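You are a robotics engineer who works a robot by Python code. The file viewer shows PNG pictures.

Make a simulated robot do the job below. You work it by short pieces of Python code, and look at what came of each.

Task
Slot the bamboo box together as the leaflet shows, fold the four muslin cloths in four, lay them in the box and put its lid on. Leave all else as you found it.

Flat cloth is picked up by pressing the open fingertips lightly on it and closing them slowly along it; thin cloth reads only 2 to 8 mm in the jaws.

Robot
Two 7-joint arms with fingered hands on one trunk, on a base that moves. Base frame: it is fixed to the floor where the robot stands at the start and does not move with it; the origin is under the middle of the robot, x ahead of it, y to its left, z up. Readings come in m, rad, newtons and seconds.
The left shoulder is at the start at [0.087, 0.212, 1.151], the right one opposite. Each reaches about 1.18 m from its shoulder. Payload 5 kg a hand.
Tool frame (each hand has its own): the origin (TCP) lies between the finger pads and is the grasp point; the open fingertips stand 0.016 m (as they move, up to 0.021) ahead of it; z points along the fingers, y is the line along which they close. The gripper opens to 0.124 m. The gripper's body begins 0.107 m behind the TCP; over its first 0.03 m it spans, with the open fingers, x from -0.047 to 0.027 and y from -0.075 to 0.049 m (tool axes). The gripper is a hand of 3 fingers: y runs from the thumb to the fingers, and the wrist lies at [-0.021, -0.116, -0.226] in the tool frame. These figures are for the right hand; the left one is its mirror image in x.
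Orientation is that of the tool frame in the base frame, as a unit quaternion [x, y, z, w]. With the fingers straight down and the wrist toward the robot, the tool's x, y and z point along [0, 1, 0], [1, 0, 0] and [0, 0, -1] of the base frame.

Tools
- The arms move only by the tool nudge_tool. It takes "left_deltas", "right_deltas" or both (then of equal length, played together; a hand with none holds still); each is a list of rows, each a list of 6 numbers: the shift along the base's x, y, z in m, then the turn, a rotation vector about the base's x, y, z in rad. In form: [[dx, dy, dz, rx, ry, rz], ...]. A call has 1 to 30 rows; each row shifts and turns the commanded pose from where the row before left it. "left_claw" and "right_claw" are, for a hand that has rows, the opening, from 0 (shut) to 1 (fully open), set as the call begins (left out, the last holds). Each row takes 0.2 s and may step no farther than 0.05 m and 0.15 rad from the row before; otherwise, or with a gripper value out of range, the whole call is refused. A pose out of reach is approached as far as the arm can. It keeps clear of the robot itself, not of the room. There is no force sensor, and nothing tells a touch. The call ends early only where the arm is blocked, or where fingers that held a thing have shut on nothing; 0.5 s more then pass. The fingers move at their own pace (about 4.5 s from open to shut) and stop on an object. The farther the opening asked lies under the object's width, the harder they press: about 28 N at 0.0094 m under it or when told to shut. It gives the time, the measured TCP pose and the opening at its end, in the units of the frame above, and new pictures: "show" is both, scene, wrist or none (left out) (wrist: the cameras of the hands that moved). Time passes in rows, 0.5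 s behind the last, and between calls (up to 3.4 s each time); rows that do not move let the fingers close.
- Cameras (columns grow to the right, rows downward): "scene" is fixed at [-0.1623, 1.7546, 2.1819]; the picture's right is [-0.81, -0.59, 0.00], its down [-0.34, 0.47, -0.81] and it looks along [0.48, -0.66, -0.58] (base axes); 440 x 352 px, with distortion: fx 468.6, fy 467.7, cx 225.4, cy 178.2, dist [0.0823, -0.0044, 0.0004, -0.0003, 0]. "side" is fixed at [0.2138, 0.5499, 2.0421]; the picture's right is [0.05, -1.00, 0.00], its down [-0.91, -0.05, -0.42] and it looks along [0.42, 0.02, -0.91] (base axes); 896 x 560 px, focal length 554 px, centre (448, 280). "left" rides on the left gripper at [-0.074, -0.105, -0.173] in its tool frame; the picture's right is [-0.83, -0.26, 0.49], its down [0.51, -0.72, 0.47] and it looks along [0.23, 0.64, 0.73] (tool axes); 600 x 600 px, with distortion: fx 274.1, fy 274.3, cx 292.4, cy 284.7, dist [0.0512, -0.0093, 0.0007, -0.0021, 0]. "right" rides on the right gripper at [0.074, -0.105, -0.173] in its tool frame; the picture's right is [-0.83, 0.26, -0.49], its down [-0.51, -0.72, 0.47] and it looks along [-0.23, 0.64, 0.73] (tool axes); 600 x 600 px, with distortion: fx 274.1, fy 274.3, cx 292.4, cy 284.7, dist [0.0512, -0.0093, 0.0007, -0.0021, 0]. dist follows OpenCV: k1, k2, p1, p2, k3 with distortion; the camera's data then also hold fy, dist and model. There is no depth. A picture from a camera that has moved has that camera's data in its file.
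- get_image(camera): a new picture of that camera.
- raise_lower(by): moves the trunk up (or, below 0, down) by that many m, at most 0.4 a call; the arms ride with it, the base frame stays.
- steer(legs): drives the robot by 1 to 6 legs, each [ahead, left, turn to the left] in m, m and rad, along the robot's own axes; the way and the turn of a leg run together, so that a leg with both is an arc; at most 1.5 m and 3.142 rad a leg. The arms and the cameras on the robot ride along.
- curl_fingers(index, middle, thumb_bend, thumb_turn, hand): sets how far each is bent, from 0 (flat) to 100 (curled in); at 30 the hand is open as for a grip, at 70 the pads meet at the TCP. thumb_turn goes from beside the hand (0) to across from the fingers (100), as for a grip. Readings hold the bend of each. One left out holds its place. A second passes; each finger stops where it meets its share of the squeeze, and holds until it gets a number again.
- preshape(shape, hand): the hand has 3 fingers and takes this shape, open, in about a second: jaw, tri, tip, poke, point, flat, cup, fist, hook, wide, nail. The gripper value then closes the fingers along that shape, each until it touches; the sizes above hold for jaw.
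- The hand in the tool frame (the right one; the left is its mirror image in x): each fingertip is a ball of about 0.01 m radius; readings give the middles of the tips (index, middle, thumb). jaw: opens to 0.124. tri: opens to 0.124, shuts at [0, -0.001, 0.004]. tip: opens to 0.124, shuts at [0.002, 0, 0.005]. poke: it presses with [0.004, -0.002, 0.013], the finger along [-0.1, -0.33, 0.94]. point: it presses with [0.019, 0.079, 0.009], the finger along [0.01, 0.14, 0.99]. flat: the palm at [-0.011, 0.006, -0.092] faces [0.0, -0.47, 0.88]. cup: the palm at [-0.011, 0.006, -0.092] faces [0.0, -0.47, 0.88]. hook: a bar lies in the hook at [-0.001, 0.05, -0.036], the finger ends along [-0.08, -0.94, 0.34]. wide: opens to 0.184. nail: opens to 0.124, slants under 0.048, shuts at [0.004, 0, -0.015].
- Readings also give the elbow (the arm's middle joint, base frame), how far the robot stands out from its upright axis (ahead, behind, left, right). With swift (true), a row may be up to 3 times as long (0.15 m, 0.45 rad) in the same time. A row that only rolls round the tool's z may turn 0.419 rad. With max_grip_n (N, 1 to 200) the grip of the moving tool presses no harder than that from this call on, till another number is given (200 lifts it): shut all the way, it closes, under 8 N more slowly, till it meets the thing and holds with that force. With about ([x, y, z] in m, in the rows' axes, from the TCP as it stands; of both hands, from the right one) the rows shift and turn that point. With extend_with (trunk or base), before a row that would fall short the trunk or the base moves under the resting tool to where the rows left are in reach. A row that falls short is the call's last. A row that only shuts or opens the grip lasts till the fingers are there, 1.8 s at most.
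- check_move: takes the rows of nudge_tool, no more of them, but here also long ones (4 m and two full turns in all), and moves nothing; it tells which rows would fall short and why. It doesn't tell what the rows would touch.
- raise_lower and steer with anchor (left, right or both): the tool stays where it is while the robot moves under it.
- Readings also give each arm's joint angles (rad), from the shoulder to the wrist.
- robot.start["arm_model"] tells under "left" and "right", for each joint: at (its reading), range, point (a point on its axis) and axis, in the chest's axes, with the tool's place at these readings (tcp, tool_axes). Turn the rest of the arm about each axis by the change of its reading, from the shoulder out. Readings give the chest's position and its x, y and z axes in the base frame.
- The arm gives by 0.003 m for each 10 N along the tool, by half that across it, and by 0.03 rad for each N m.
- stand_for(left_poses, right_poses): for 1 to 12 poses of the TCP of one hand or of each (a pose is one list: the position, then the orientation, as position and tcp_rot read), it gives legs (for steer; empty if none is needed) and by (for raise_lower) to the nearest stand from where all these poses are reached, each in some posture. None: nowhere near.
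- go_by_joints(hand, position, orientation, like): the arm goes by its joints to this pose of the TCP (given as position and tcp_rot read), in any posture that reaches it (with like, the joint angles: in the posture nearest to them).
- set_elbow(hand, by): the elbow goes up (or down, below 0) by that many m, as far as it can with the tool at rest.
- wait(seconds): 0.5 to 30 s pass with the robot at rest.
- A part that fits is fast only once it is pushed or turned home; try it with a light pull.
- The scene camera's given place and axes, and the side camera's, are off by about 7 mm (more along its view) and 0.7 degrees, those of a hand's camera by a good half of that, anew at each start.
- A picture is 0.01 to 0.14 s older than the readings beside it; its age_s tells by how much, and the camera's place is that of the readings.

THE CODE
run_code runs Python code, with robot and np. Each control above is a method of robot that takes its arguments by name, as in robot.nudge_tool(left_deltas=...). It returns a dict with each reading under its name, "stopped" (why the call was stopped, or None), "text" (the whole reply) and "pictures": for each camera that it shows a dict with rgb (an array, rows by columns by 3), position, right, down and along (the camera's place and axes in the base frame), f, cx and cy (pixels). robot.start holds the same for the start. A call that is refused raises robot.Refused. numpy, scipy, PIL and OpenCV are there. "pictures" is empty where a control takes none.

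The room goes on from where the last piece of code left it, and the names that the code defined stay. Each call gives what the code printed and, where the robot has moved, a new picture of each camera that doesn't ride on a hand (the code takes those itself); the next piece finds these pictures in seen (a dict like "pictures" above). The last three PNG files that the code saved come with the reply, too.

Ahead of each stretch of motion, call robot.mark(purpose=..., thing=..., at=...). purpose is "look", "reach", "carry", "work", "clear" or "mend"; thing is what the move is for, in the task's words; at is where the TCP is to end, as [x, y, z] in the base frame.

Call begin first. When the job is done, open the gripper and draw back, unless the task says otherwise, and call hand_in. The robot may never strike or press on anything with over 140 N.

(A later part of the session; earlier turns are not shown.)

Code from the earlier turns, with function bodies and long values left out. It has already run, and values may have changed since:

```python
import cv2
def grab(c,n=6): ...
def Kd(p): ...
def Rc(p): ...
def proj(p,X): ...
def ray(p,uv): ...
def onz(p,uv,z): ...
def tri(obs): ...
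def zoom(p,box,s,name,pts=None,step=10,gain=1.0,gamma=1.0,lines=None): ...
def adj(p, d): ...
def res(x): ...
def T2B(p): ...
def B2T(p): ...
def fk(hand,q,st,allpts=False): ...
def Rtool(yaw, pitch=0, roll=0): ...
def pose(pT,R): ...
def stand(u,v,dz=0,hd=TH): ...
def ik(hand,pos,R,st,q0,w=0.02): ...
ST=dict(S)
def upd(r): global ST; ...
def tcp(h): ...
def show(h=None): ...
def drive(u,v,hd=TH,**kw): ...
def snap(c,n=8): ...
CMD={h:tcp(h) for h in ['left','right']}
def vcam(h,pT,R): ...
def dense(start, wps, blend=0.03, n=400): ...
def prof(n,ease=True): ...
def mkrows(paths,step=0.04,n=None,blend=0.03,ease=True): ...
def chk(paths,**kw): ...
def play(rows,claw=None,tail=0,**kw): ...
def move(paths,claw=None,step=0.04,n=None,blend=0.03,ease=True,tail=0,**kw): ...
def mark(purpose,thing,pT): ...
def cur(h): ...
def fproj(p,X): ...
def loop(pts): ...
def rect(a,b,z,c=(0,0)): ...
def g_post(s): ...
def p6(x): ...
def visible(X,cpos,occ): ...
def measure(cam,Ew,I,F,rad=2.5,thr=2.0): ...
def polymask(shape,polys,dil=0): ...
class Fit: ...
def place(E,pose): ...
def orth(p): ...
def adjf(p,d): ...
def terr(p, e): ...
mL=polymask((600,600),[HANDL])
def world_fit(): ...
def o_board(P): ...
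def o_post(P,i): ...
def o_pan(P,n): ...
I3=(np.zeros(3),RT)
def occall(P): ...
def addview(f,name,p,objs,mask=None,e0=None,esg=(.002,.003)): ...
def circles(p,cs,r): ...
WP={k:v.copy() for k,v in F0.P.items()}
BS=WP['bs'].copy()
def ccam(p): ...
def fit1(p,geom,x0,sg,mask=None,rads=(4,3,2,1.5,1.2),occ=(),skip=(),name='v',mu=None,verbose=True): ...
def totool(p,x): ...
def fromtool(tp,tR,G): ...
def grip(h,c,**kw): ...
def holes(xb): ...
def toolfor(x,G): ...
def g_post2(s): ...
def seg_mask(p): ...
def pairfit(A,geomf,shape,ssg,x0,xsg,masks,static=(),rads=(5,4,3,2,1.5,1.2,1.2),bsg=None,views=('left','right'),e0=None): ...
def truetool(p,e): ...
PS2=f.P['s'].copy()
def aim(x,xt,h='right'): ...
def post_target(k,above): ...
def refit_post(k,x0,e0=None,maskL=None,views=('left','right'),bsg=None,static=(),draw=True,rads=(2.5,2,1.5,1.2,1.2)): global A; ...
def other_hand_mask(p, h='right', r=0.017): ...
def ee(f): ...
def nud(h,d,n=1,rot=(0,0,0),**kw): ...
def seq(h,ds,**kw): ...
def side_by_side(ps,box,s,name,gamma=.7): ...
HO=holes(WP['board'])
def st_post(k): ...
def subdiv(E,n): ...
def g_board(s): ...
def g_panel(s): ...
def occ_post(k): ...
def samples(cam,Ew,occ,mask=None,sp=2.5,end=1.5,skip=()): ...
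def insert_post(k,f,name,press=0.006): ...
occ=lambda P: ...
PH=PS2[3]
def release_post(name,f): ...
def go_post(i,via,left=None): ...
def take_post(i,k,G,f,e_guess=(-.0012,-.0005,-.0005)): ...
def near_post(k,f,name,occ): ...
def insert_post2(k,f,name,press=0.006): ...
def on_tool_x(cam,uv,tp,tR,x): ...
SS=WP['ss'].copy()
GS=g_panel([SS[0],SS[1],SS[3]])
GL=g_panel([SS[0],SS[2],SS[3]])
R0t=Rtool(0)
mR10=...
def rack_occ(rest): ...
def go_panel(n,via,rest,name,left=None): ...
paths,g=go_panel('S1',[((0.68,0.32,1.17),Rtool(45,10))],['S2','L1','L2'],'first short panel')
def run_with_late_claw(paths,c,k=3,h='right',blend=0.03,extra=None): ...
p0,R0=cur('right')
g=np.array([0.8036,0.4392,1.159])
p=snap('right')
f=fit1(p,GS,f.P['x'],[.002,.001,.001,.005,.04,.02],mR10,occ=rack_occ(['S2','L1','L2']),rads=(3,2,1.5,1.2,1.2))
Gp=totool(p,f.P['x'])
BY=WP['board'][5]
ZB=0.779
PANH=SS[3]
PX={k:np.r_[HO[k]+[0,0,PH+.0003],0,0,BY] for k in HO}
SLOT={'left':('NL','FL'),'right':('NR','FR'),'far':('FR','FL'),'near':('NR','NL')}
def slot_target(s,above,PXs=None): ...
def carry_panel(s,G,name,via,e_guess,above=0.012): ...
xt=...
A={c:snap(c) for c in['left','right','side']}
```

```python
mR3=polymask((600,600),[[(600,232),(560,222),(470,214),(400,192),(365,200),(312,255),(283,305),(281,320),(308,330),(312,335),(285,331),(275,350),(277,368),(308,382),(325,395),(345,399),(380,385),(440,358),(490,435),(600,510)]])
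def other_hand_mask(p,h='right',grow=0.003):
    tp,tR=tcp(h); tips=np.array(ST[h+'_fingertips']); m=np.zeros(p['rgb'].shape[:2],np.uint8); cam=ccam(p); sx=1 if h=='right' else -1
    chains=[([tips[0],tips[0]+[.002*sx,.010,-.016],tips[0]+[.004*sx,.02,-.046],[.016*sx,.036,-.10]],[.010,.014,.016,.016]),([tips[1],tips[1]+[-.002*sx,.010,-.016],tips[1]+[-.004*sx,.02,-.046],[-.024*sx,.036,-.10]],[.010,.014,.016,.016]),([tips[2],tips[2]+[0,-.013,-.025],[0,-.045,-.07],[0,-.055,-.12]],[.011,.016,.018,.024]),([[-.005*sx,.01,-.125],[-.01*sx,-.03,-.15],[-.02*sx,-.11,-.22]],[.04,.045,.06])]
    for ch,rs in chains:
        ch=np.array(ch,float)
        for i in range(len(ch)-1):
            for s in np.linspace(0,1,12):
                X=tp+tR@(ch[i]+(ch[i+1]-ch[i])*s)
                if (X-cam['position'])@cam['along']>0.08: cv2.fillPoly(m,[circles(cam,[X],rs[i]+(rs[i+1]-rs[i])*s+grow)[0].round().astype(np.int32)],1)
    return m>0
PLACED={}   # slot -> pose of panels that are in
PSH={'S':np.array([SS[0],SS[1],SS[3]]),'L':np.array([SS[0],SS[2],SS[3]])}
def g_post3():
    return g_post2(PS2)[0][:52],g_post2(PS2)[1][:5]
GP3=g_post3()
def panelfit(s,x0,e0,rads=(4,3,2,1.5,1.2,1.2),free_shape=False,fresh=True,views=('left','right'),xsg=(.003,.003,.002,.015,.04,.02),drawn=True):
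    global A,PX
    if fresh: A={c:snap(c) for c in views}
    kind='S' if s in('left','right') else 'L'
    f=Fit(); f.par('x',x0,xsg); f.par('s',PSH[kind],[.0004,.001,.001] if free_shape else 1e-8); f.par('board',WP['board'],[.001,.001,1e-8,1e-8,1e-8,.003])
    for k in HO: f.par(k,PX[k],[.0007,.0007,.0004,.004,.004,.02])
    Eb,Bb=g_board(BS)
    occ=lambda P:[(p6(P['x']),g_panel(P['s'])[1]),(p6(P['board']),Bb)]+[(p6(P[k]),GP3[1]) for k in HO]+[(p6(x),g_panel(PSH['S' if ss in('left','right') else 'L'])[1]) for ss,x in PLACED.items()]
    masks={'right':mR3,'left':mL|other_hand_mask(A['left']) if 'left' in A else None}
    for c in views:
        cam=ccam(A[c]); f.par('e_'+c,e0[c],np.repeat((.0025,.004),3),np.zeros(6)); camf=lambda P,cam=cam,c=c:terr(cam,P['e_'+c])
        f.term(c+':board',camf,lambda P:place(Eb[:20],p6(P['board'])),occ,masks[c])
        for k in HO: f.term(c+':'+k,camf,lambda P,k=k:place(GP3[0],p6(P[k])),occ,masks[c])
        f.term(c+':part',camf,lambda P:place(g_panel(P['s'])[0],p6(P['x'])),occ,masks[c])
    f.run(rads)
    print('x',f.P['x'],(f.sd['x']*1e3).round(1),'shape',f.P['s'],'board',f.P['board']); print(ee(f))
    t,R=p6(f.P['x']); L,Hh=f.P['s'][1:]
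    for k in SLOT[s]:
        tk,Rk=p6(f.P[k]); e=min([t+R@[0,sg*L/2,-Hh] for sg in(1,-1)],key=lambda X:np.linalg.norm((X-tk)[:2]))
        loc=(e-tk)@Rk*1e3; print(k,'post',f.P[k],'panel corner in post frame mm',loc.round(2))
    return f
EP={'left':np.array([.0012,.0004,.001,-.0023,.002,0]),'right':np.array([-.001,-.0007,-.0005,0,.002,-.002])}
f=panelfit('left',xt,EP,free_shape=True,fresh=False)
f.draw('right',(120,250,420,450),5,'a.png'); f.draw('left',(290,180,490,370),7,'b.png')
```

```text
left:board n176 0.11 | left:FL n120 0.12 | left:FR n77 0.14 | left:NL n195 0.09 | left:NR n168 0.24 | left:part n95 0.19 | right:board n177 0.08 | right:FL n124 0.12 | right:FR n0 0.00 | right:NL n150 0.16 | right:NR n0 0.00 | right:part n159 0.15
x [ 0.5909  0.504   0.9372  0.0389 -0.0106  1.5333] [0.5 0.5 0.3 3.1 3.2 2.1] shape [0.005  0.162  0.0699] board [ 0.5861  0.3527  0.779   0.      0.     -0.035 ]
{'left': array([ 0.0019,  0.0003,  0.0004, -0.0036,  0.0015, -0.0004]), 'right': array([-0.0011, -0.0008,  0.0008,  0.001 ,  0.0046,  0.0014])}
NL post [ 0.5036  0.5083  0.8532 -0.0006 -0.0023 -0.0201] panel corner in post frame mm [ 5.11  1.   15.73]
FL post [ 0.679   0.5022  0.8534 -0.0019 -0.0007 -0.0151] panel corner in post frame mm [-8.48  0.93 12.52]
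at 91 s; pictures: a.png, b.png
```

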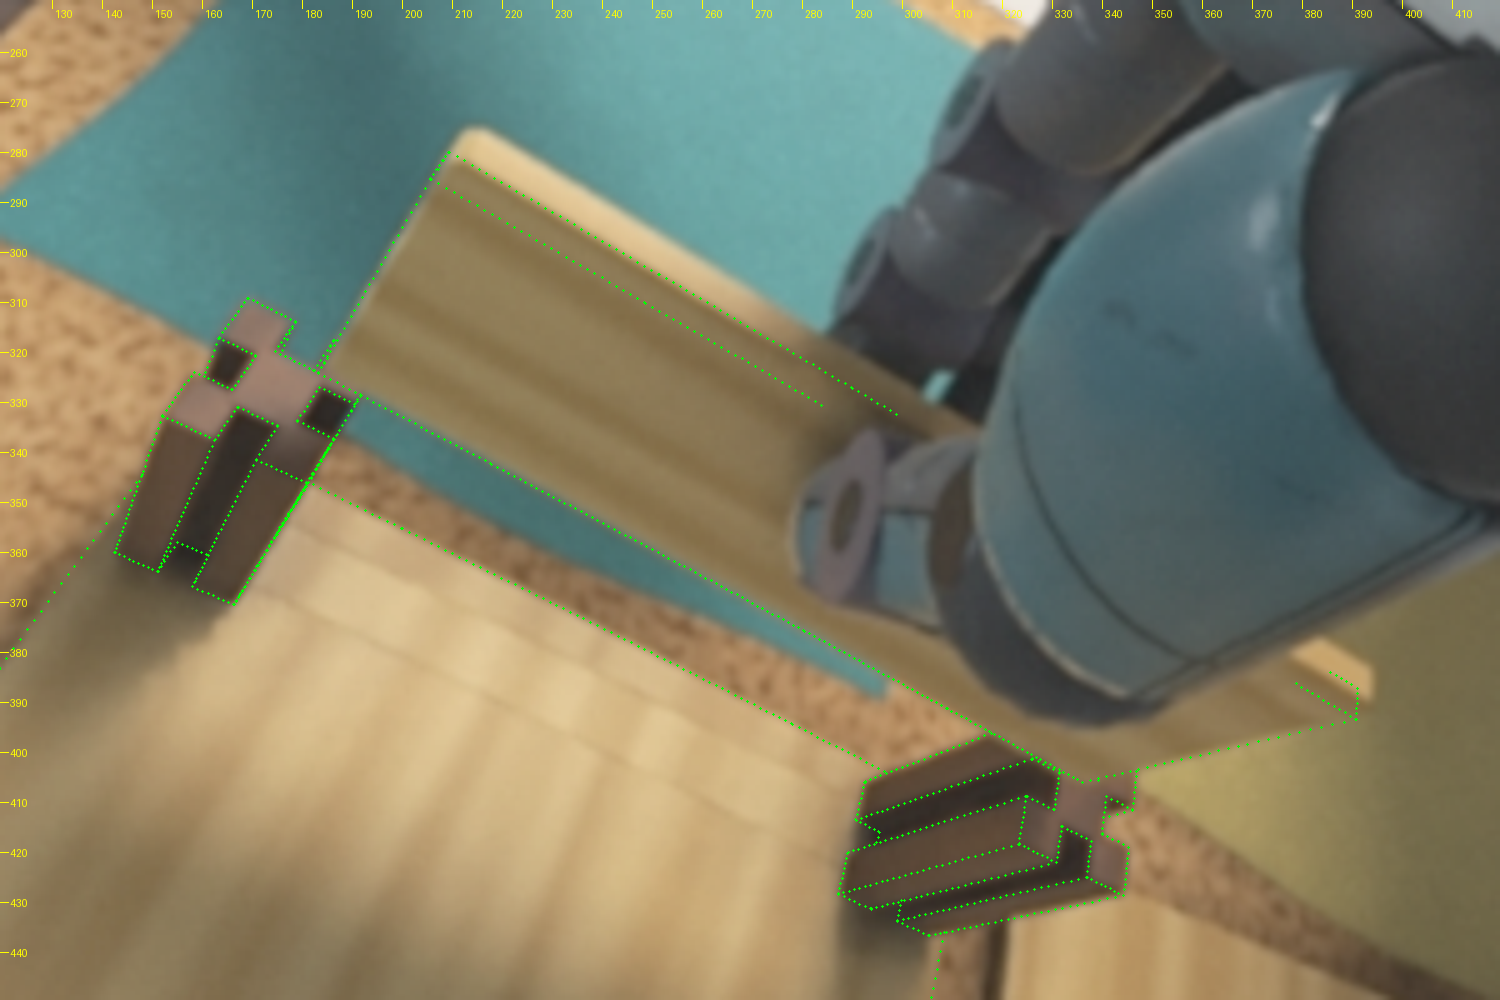

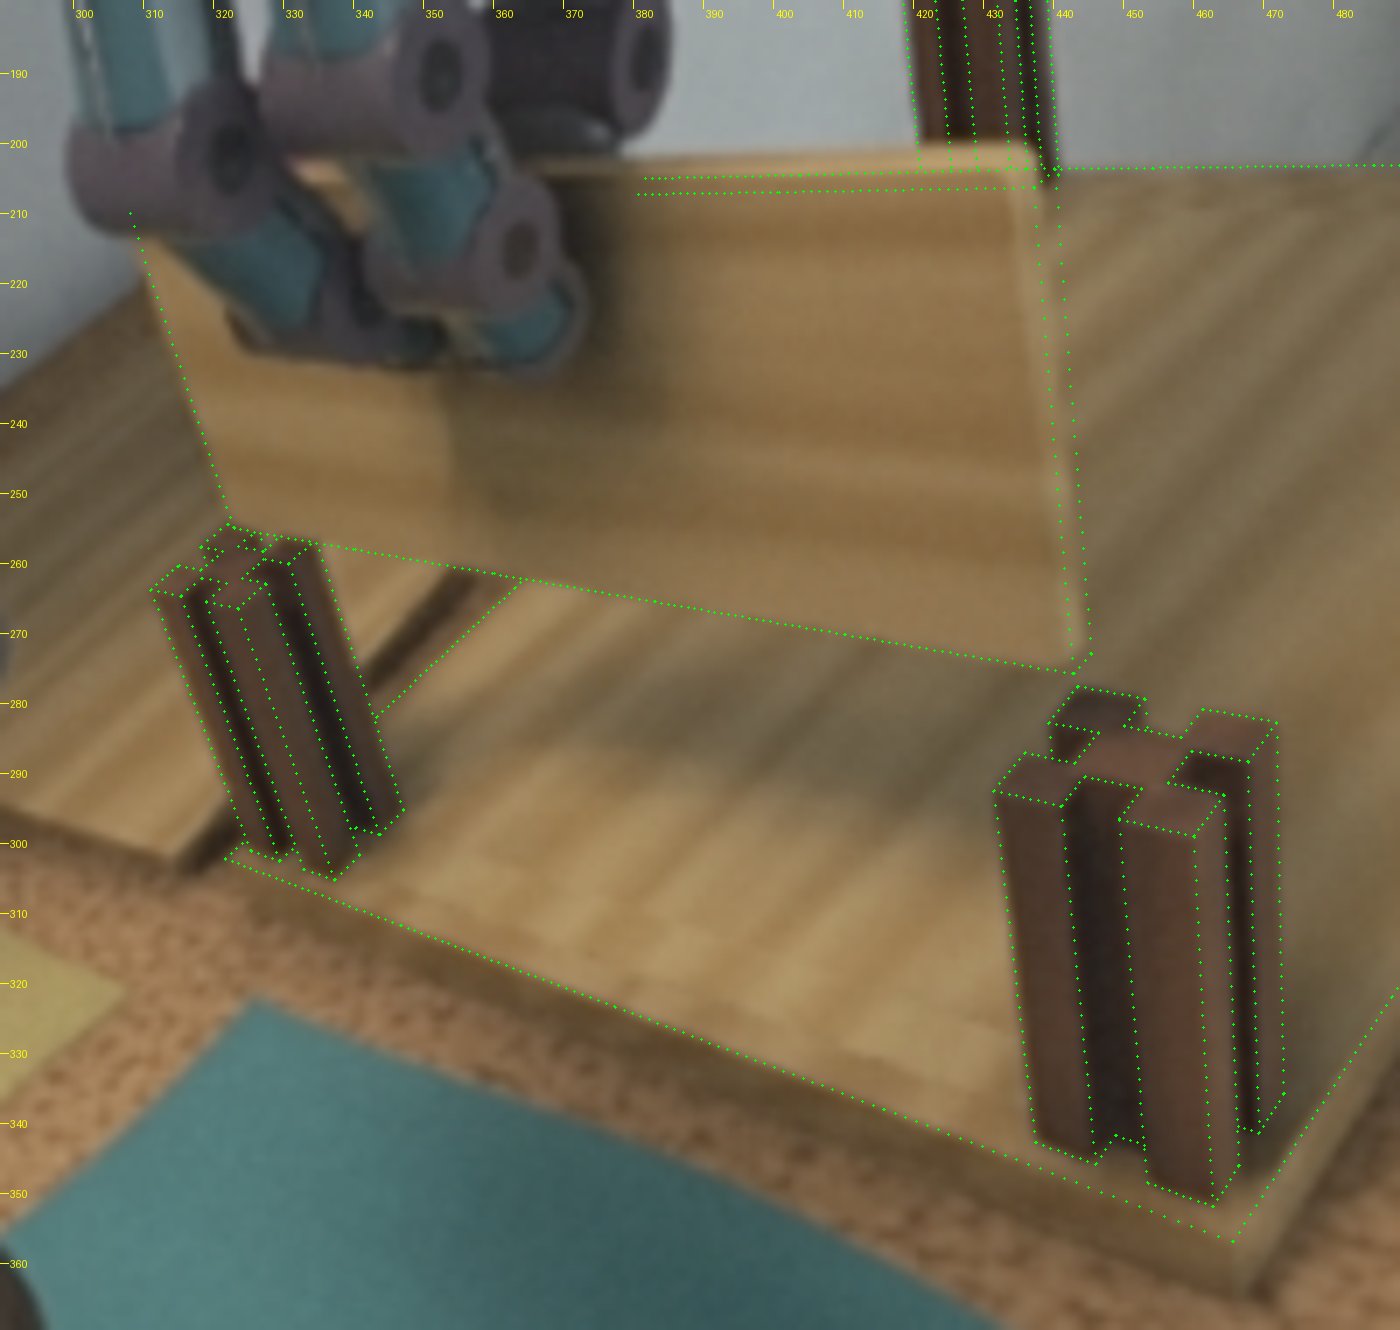

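```python
def x_from_hand(G,e):
    p=A['right']; return fromtool(*truetool(p,e),G)
x0=x_from_hand(Gp,f.P['e_right']); print(x0)
f=panelfit('left',x0,ee(f),rads=(2,2,1.5,1.5,1.2,1.2),free_shape=True,fresh=False)
f.draw('right',(120,250,420,450),5,'a.png'); f.draw('left',(290,180,490,370),7,'b.png')
```

```text
[0.5919 0.5044 0.9408 0.0108 0.0056 1.5432]
left:board n176 0.11 | left:FL n120 0.13 | left:FR n76 0.13 | left:NL n192 0.10 | left:NR n168 0.20 | left:part n148 0.21 | right:board n178 0.09 | right:FL n125 0.12 | right:FR n0 0.00 | right:NL n152 0.16 | right:NR n0 0.00 | right:part n191 0.11
x [0.5916 0.5059 0.9412 0.0188 0.0164 1.5295] [0.4 0.4 0.2 2.5 2.5 1.9] shape [0.0059 0.161  0.0732] board [ 0.5862  0.3527  0.779   0.      0.     -0.0347]
{'left': array([ 0.0016,  0.0004,  0.0008, -0.003 ,  0.0016,  0.0006]), 'right': array([-0.0014, -0.0009,  0.0006,  0.0021,  0.0021,  0.001 ])}
NL post [ 0.5036  0.5082  0.8532 -0.0003 -0.0028 -0.0202] panel corner in post frame mm [ 5.94  1.36 16.61]
FL post [ 0.6791  0.5022  0.8533 -0.0017 -0.0014 -0.0165] panel corner in post frame mm [-8.77  0.39 12.95]
at 91 s; pictures: a.png, b.png
```

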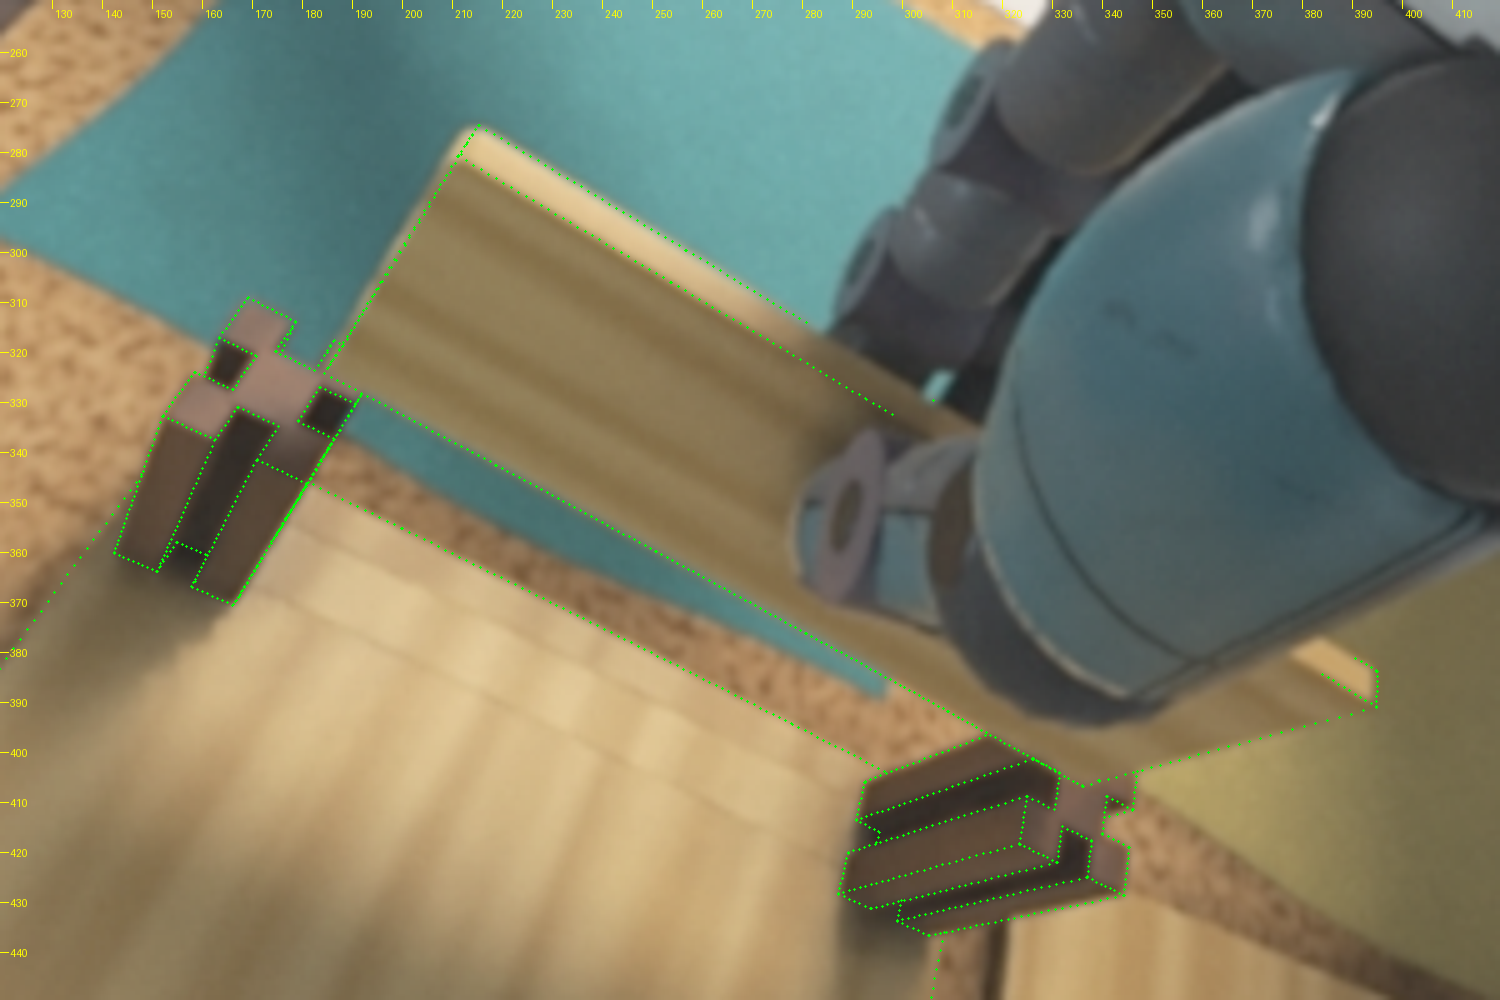

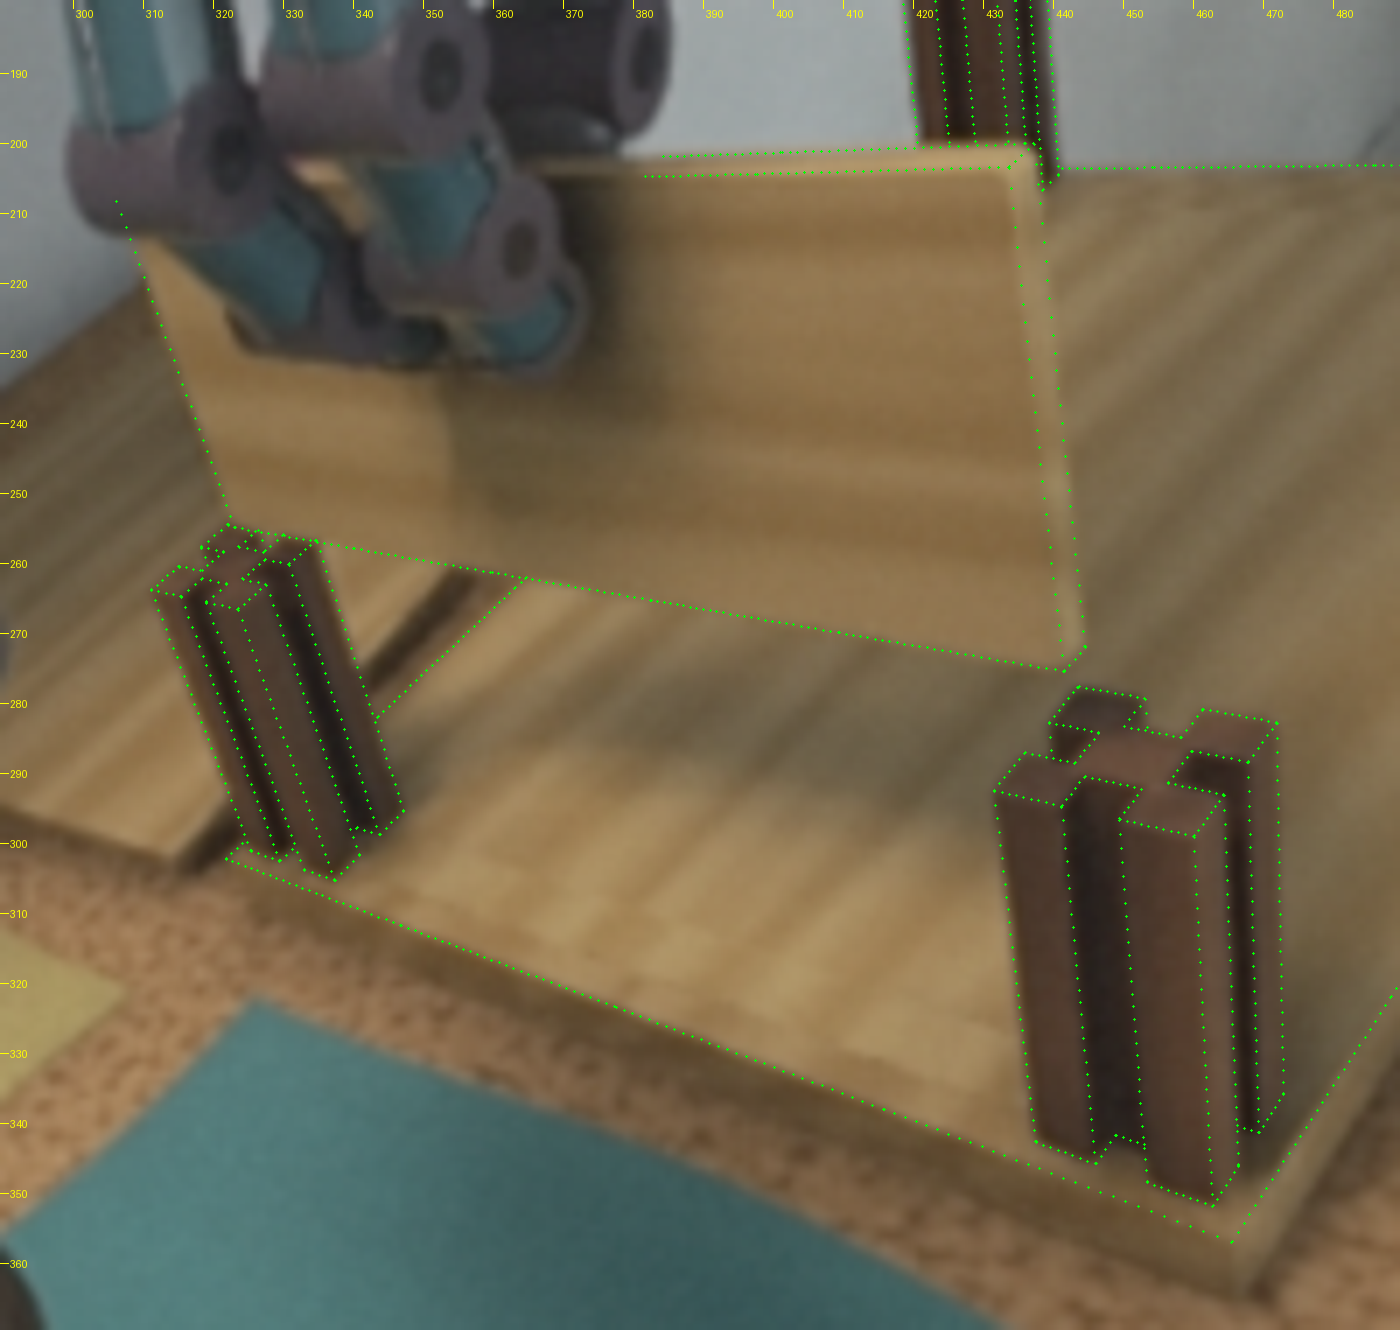

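```python
PSH['S']=f.P['s'].copy(); PSH['L']=np.array([f.P['s'][0],0.2905,f.P['s'][2]]); PANH=f.P['s'][2]
def keep_posts(f):
    for k in HO: PX[k]=f.P[k].copy()
keep_posts(f)
def near_panel(s,f,name,above=0.0035):
    xt=slot_target(s,above); w=aim(f.P['x'],xt); mark('carry',name,w[0]); move({'right':[w]},n=3)
    return panelfit(s,xt,ee(f),rads=(2,2,1.5,1.2,1.2))
f=near_panel('left',f,'first short panel')
f.draw('right',(120,250,420,450),4,'a.png'); f.draw('left',(290,180,490,370),6,'b.png')
```

```text
right uvz [0.5904 0.5047 0.9162] meas-cmd mm [ 1.2 -0.8  0.4] deg [-0.12  0.16 -0.05] gap 0.0025 t 91.5
left:board n174 0.11 | left:FL n110 0.10 | left:FR n92 0.11 | left:NL n188 0.10 | left:NR n164 0.21 | left:part n149 0.13 | right:board n179 0.08 | right:FL n125 0.11 | right:FR n0 0.00 | right:NL n126 0.19 | right:NR n0 0.00 | right:part n184 0.11
x [ 0.5912  0.5053  0.9295 -0.0086 -0.0003  1.527 ] [0.4 0.4 0.2 2.3 2.3 1.9] shape [0.0059 0.161  0.0732] board [ 0.5863  0.3526  0.779   0.      0.     -0.0341]
{'left': array([ 0.0017,  0.0003,  0.0008, -0.003 ,  0.0004,  0.0001]), 'right': array([-0.0009, -0.0006,  0.0007, -0.0001,  0.0055,  0.0022])}
NL post [ 0.5037  0.5083  0.8533 -0.0018 -0.0036 -0.0179] panel corner in post frame mm [7.53 0.26 2.48]
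FL post [ 0.679   0.5023  0.8536 -0.0016 -0.0022 -0.0092] panel corner in post frame mm [-6.91 -1.01  3.16]
at 92 s; pictures: scene, side, a.png, b.png
```

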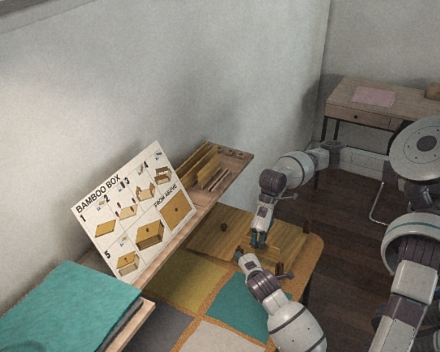

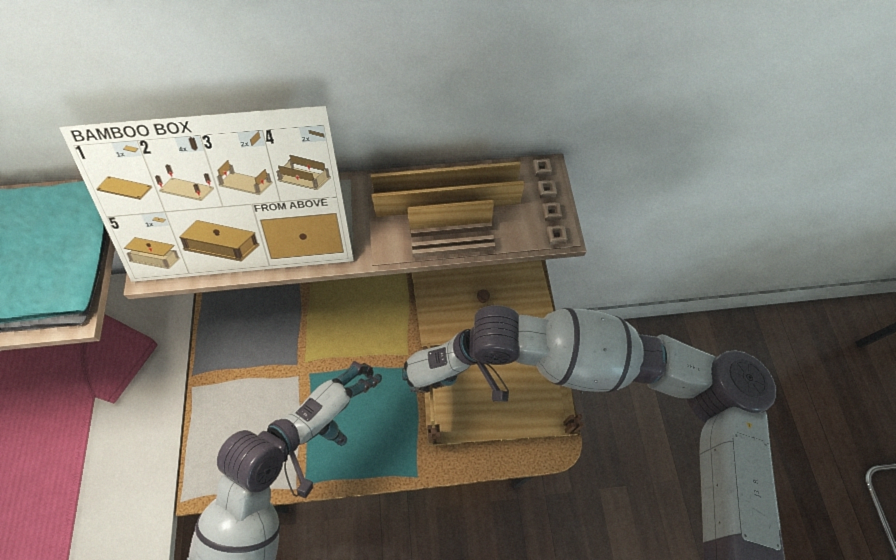

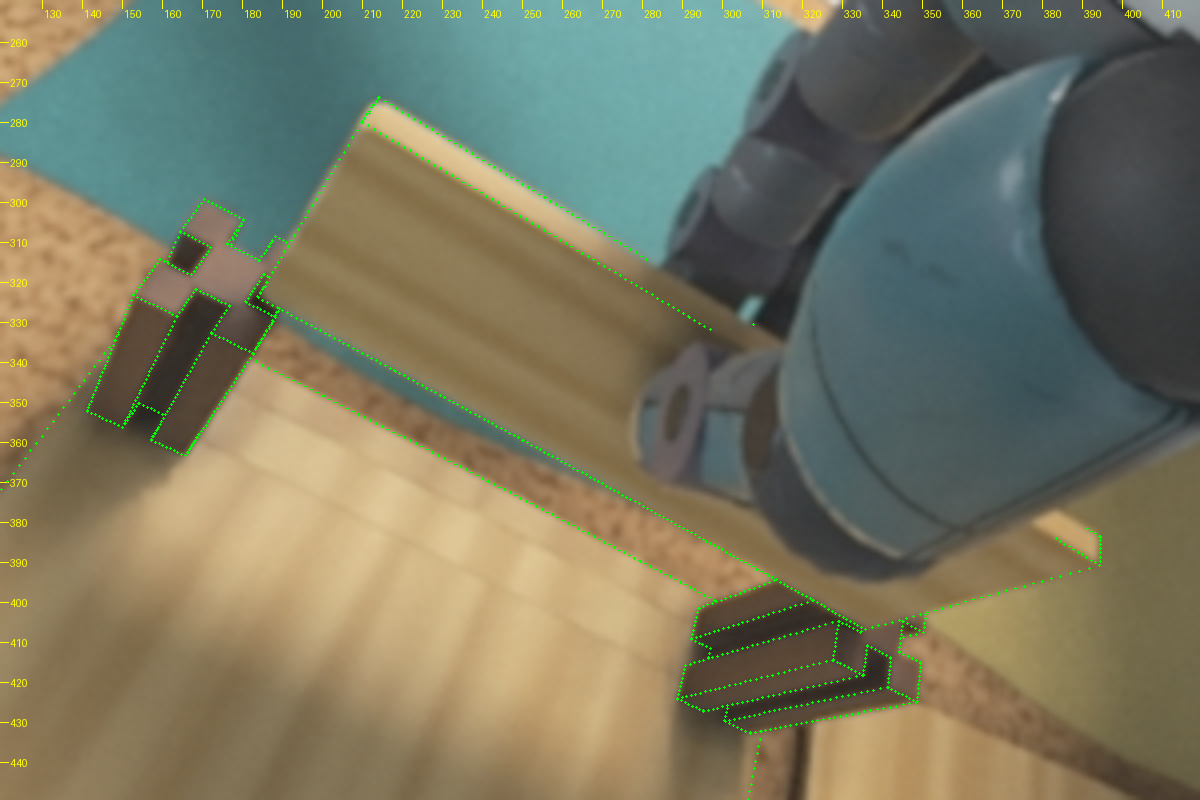

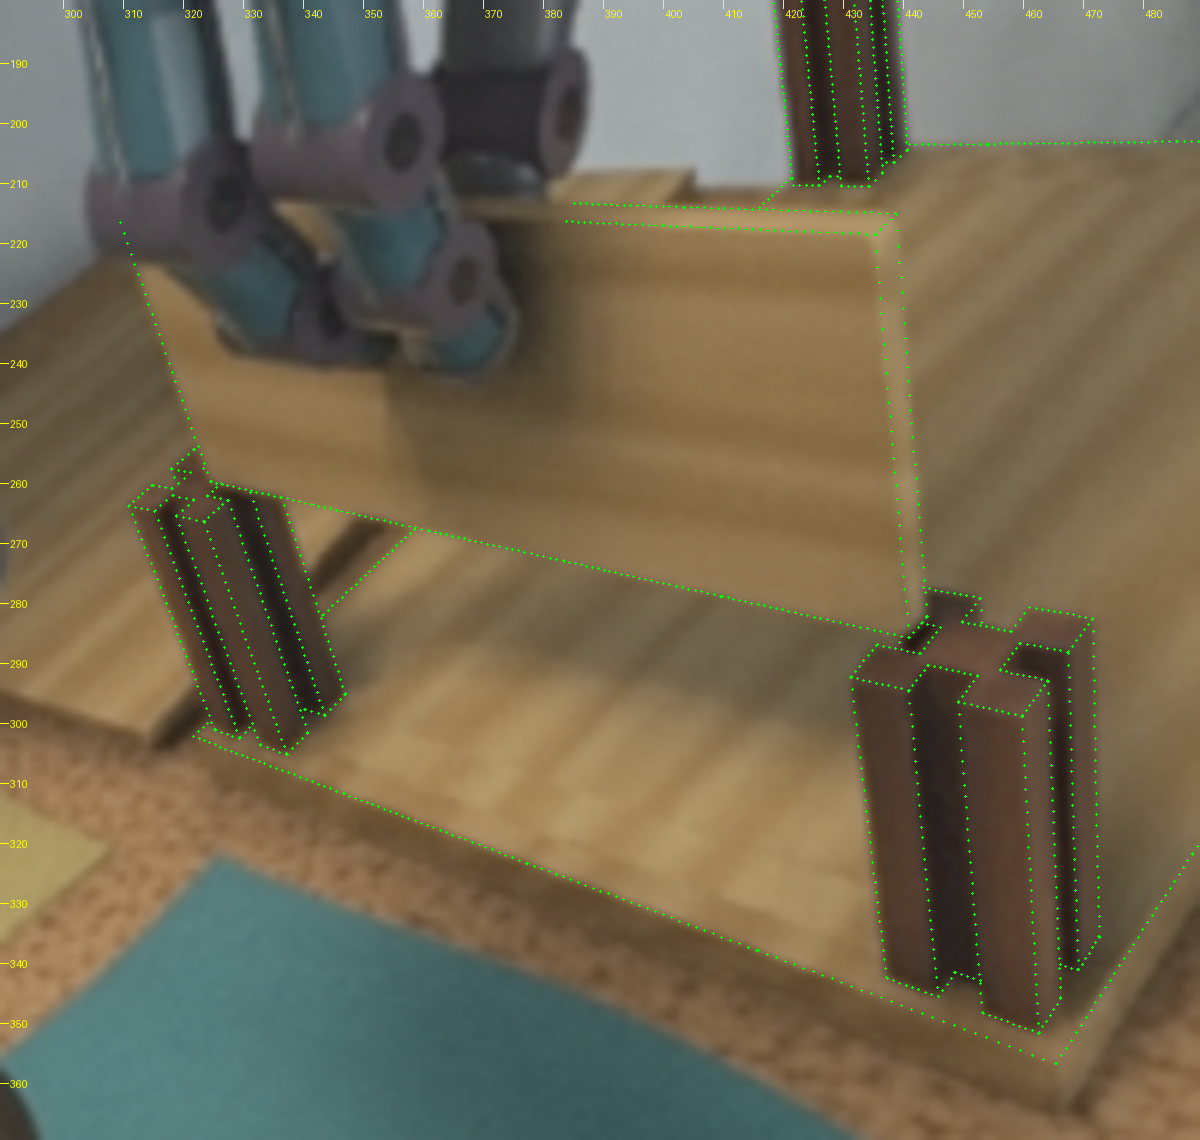

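```python
keep_posts(f)
def enter_panel(s,f,name,depth=0.003):
    xt=slot_target(s,0.001); w=aim(f.P['x'],xt); mark('work',name,w[0]-[0,0,PH])
    rows=mkrows({'right':[w]},n=2); rows['right']=np.r_[rows['right'],np.zeros((1,6)),np.tile([0,0,-(depth+.001)/2,0,0,0],(2,1))]
    play(rows)
    return panelfit(s,slot_target(s,-depth),ee(f),rads=(2,2,1.5,1.2,1.2))
f=enter_panel('left',f,'first short panel')
f.draw('right',(120,250,420,450),4,'a.png'); f.draw('left',(290,180,490,370),6,'b.png')
```

```text
right uvz [0.59   0.505  0.9125] meas-cmd mm [ 0.8 -0.6  3.3] deg [0.05 0.02 0.01] gap 0.0025 t 92.7
left:board n173 0.09 | left:FL n109 0.12 | left:FR n92 0.13 | left:NL n186 0.12 | left:NR n164 0.19 | left:part n122 0.21 | right:board n175 0.09 | right:FL n126 0.14 | right:FR n0 0.00 | right:NL n148 0.16 | right:NR n0 0.00 | right:part n108 0.30
x [ 0.5918  0.5054  0.9238 -0.0114  0.0098  1.5321] [0.4 0.4 0.2 3.  3.5 2.3] shape [0.0059 0.161  0.0732] board [ 0.5863  0.3527  0.779   0.      0.     -0.0346]
{'left': array([ 0.0018,  0.0006,  0.0012, -0.0024,  0.0015,  0.    ]), 'right': array([-0.0012, -0.0007,  0.001 ,  0.0016,  0.0039,  0.0018])}
NL post [ 0.5035  0.5083  0.8533 -0.0026 -0.006  -0.0226] panel corner in post frame mm [ 7.87 -0.62 -2.92]
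FL post [ 0.679   0.5024  0.8536 -0.0016 -0.0039 -0.0099] panel corner in post frame mm [-6.74 -1.15 -2.93]
at 93 s; pictures: scene, side, a.png, b.png
```

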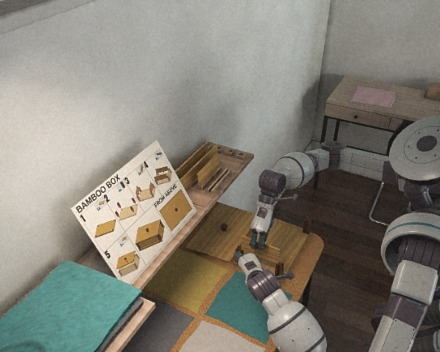

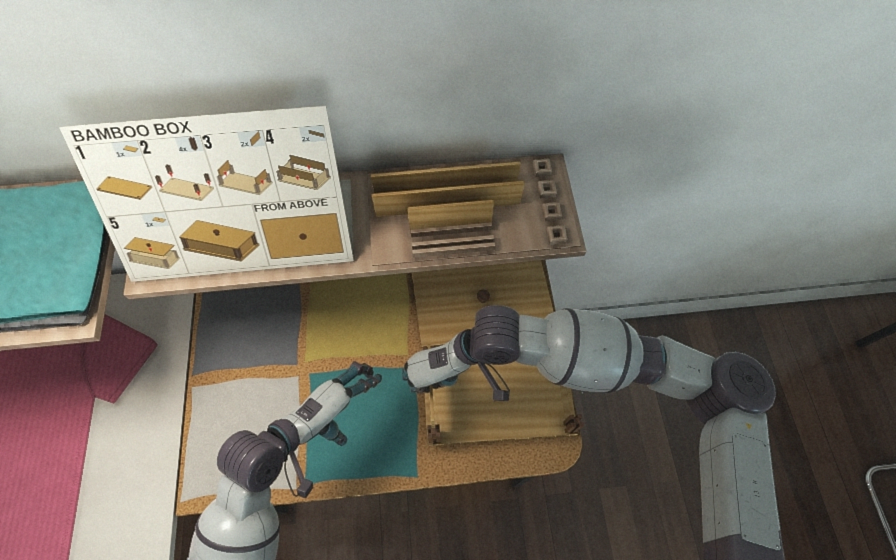

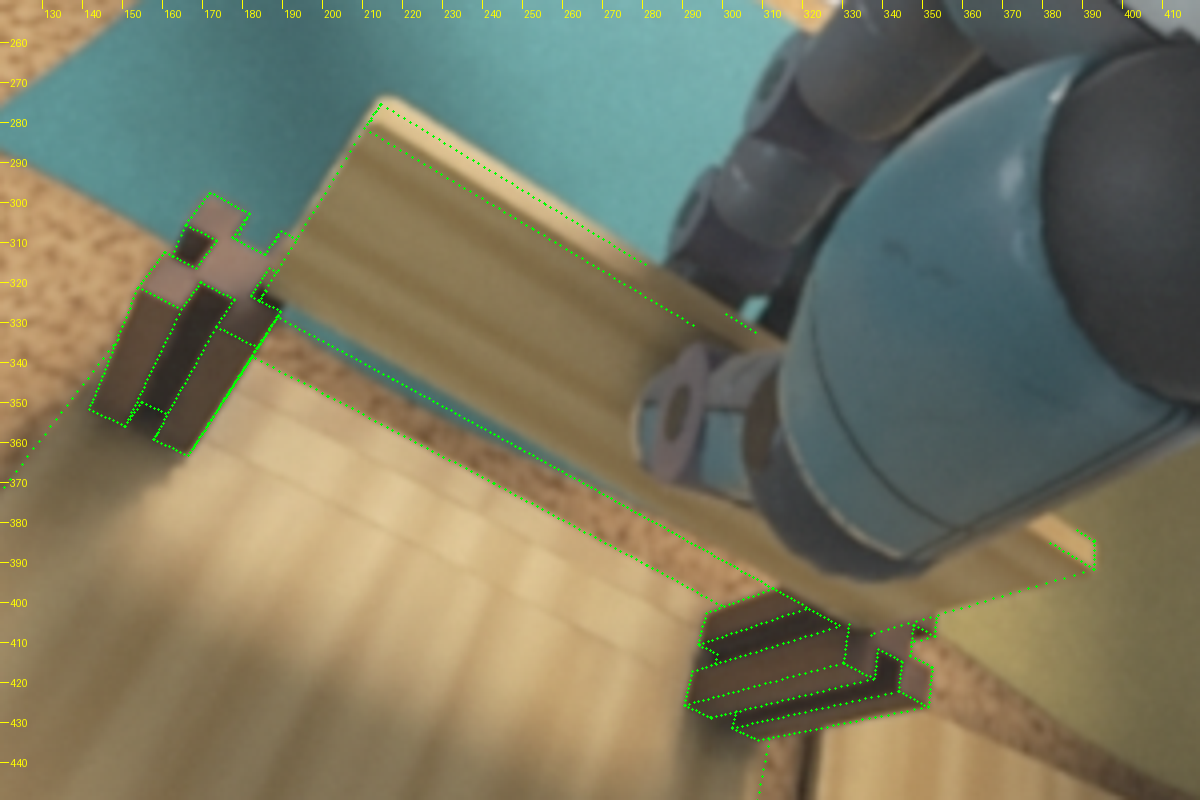

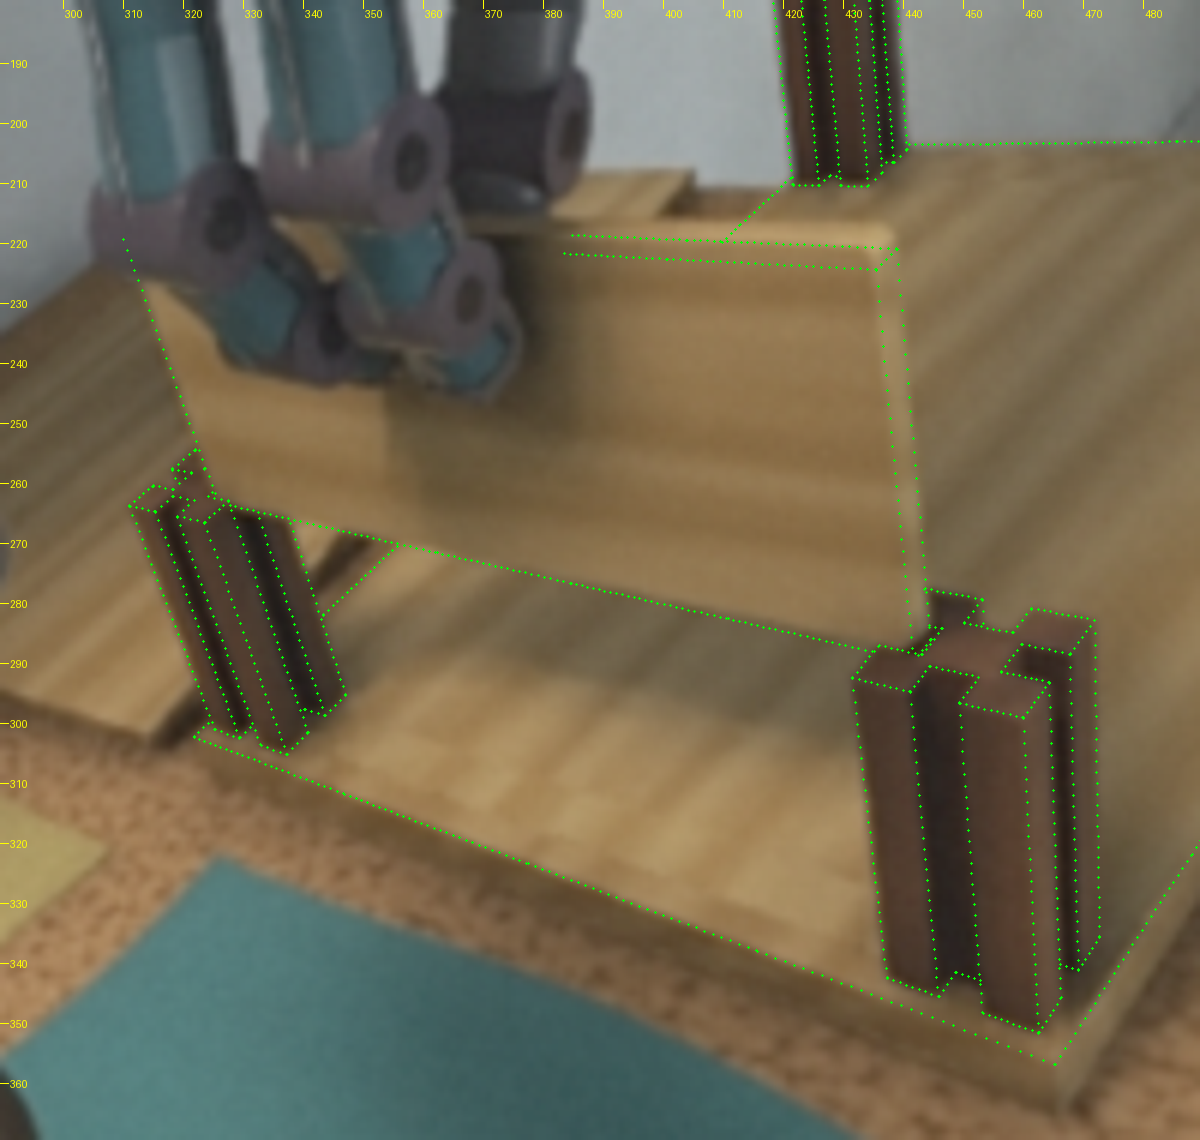

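```python
f=panelfit('left',slot_target('left',0.0),ee(f),rads=(2,2,1.5,1.2,1.2),fresh=False)
f.draw('right',(160,295,210,345),20,'a.png'); f.draw('left',(420,265,470,310),20,'b.png'); f.draw('right',(310,380,365,430),20,'c.png')
```

```text
left:board n173 0.10 | left:FL n109 0.12 | left:FR n93 0.13 | left:NL n186 0.10 | left:NR n164 0.19 | left:part n145 0.13 | right:board n177 0.09 | right:FL n130 0.13 | right:FR n0 0.00 | right:NL n149 0.17 | right:NR n0 0.00 | right:part n181 0.10
x [0.5917 0.5052 0.9261 0.018  0.0047 1.5243] [0.4 0.4 0.2 2.2 2.4 1.9] shape [0.0059 0.161  0.0732] board [ 0.5864  0.3526  0.779   0.      0.     -0.0343]
{'left': array([ 0.002 ,  0.0003,  0.0006, -0.0031,  0.0002, -0.0004]), 'right': array([-0.0007, -0.0004,  0.001 , -0.0007,  0.0071,  0.003 ])}
NL post [ 0.5036  0.5084  0.8533 -0.0035 -0.0054 -0.0201] panel corner in post frame mm [6.55 1.32 0.76]
FL post [ 0.6788  0.5023  0.8538 -0.002  -0.0037 -0.0073] panel corner in post frame mm [-7.82 -0.21 -2.07]
at 93 s; pictures: a.png, b.png, c.png
```

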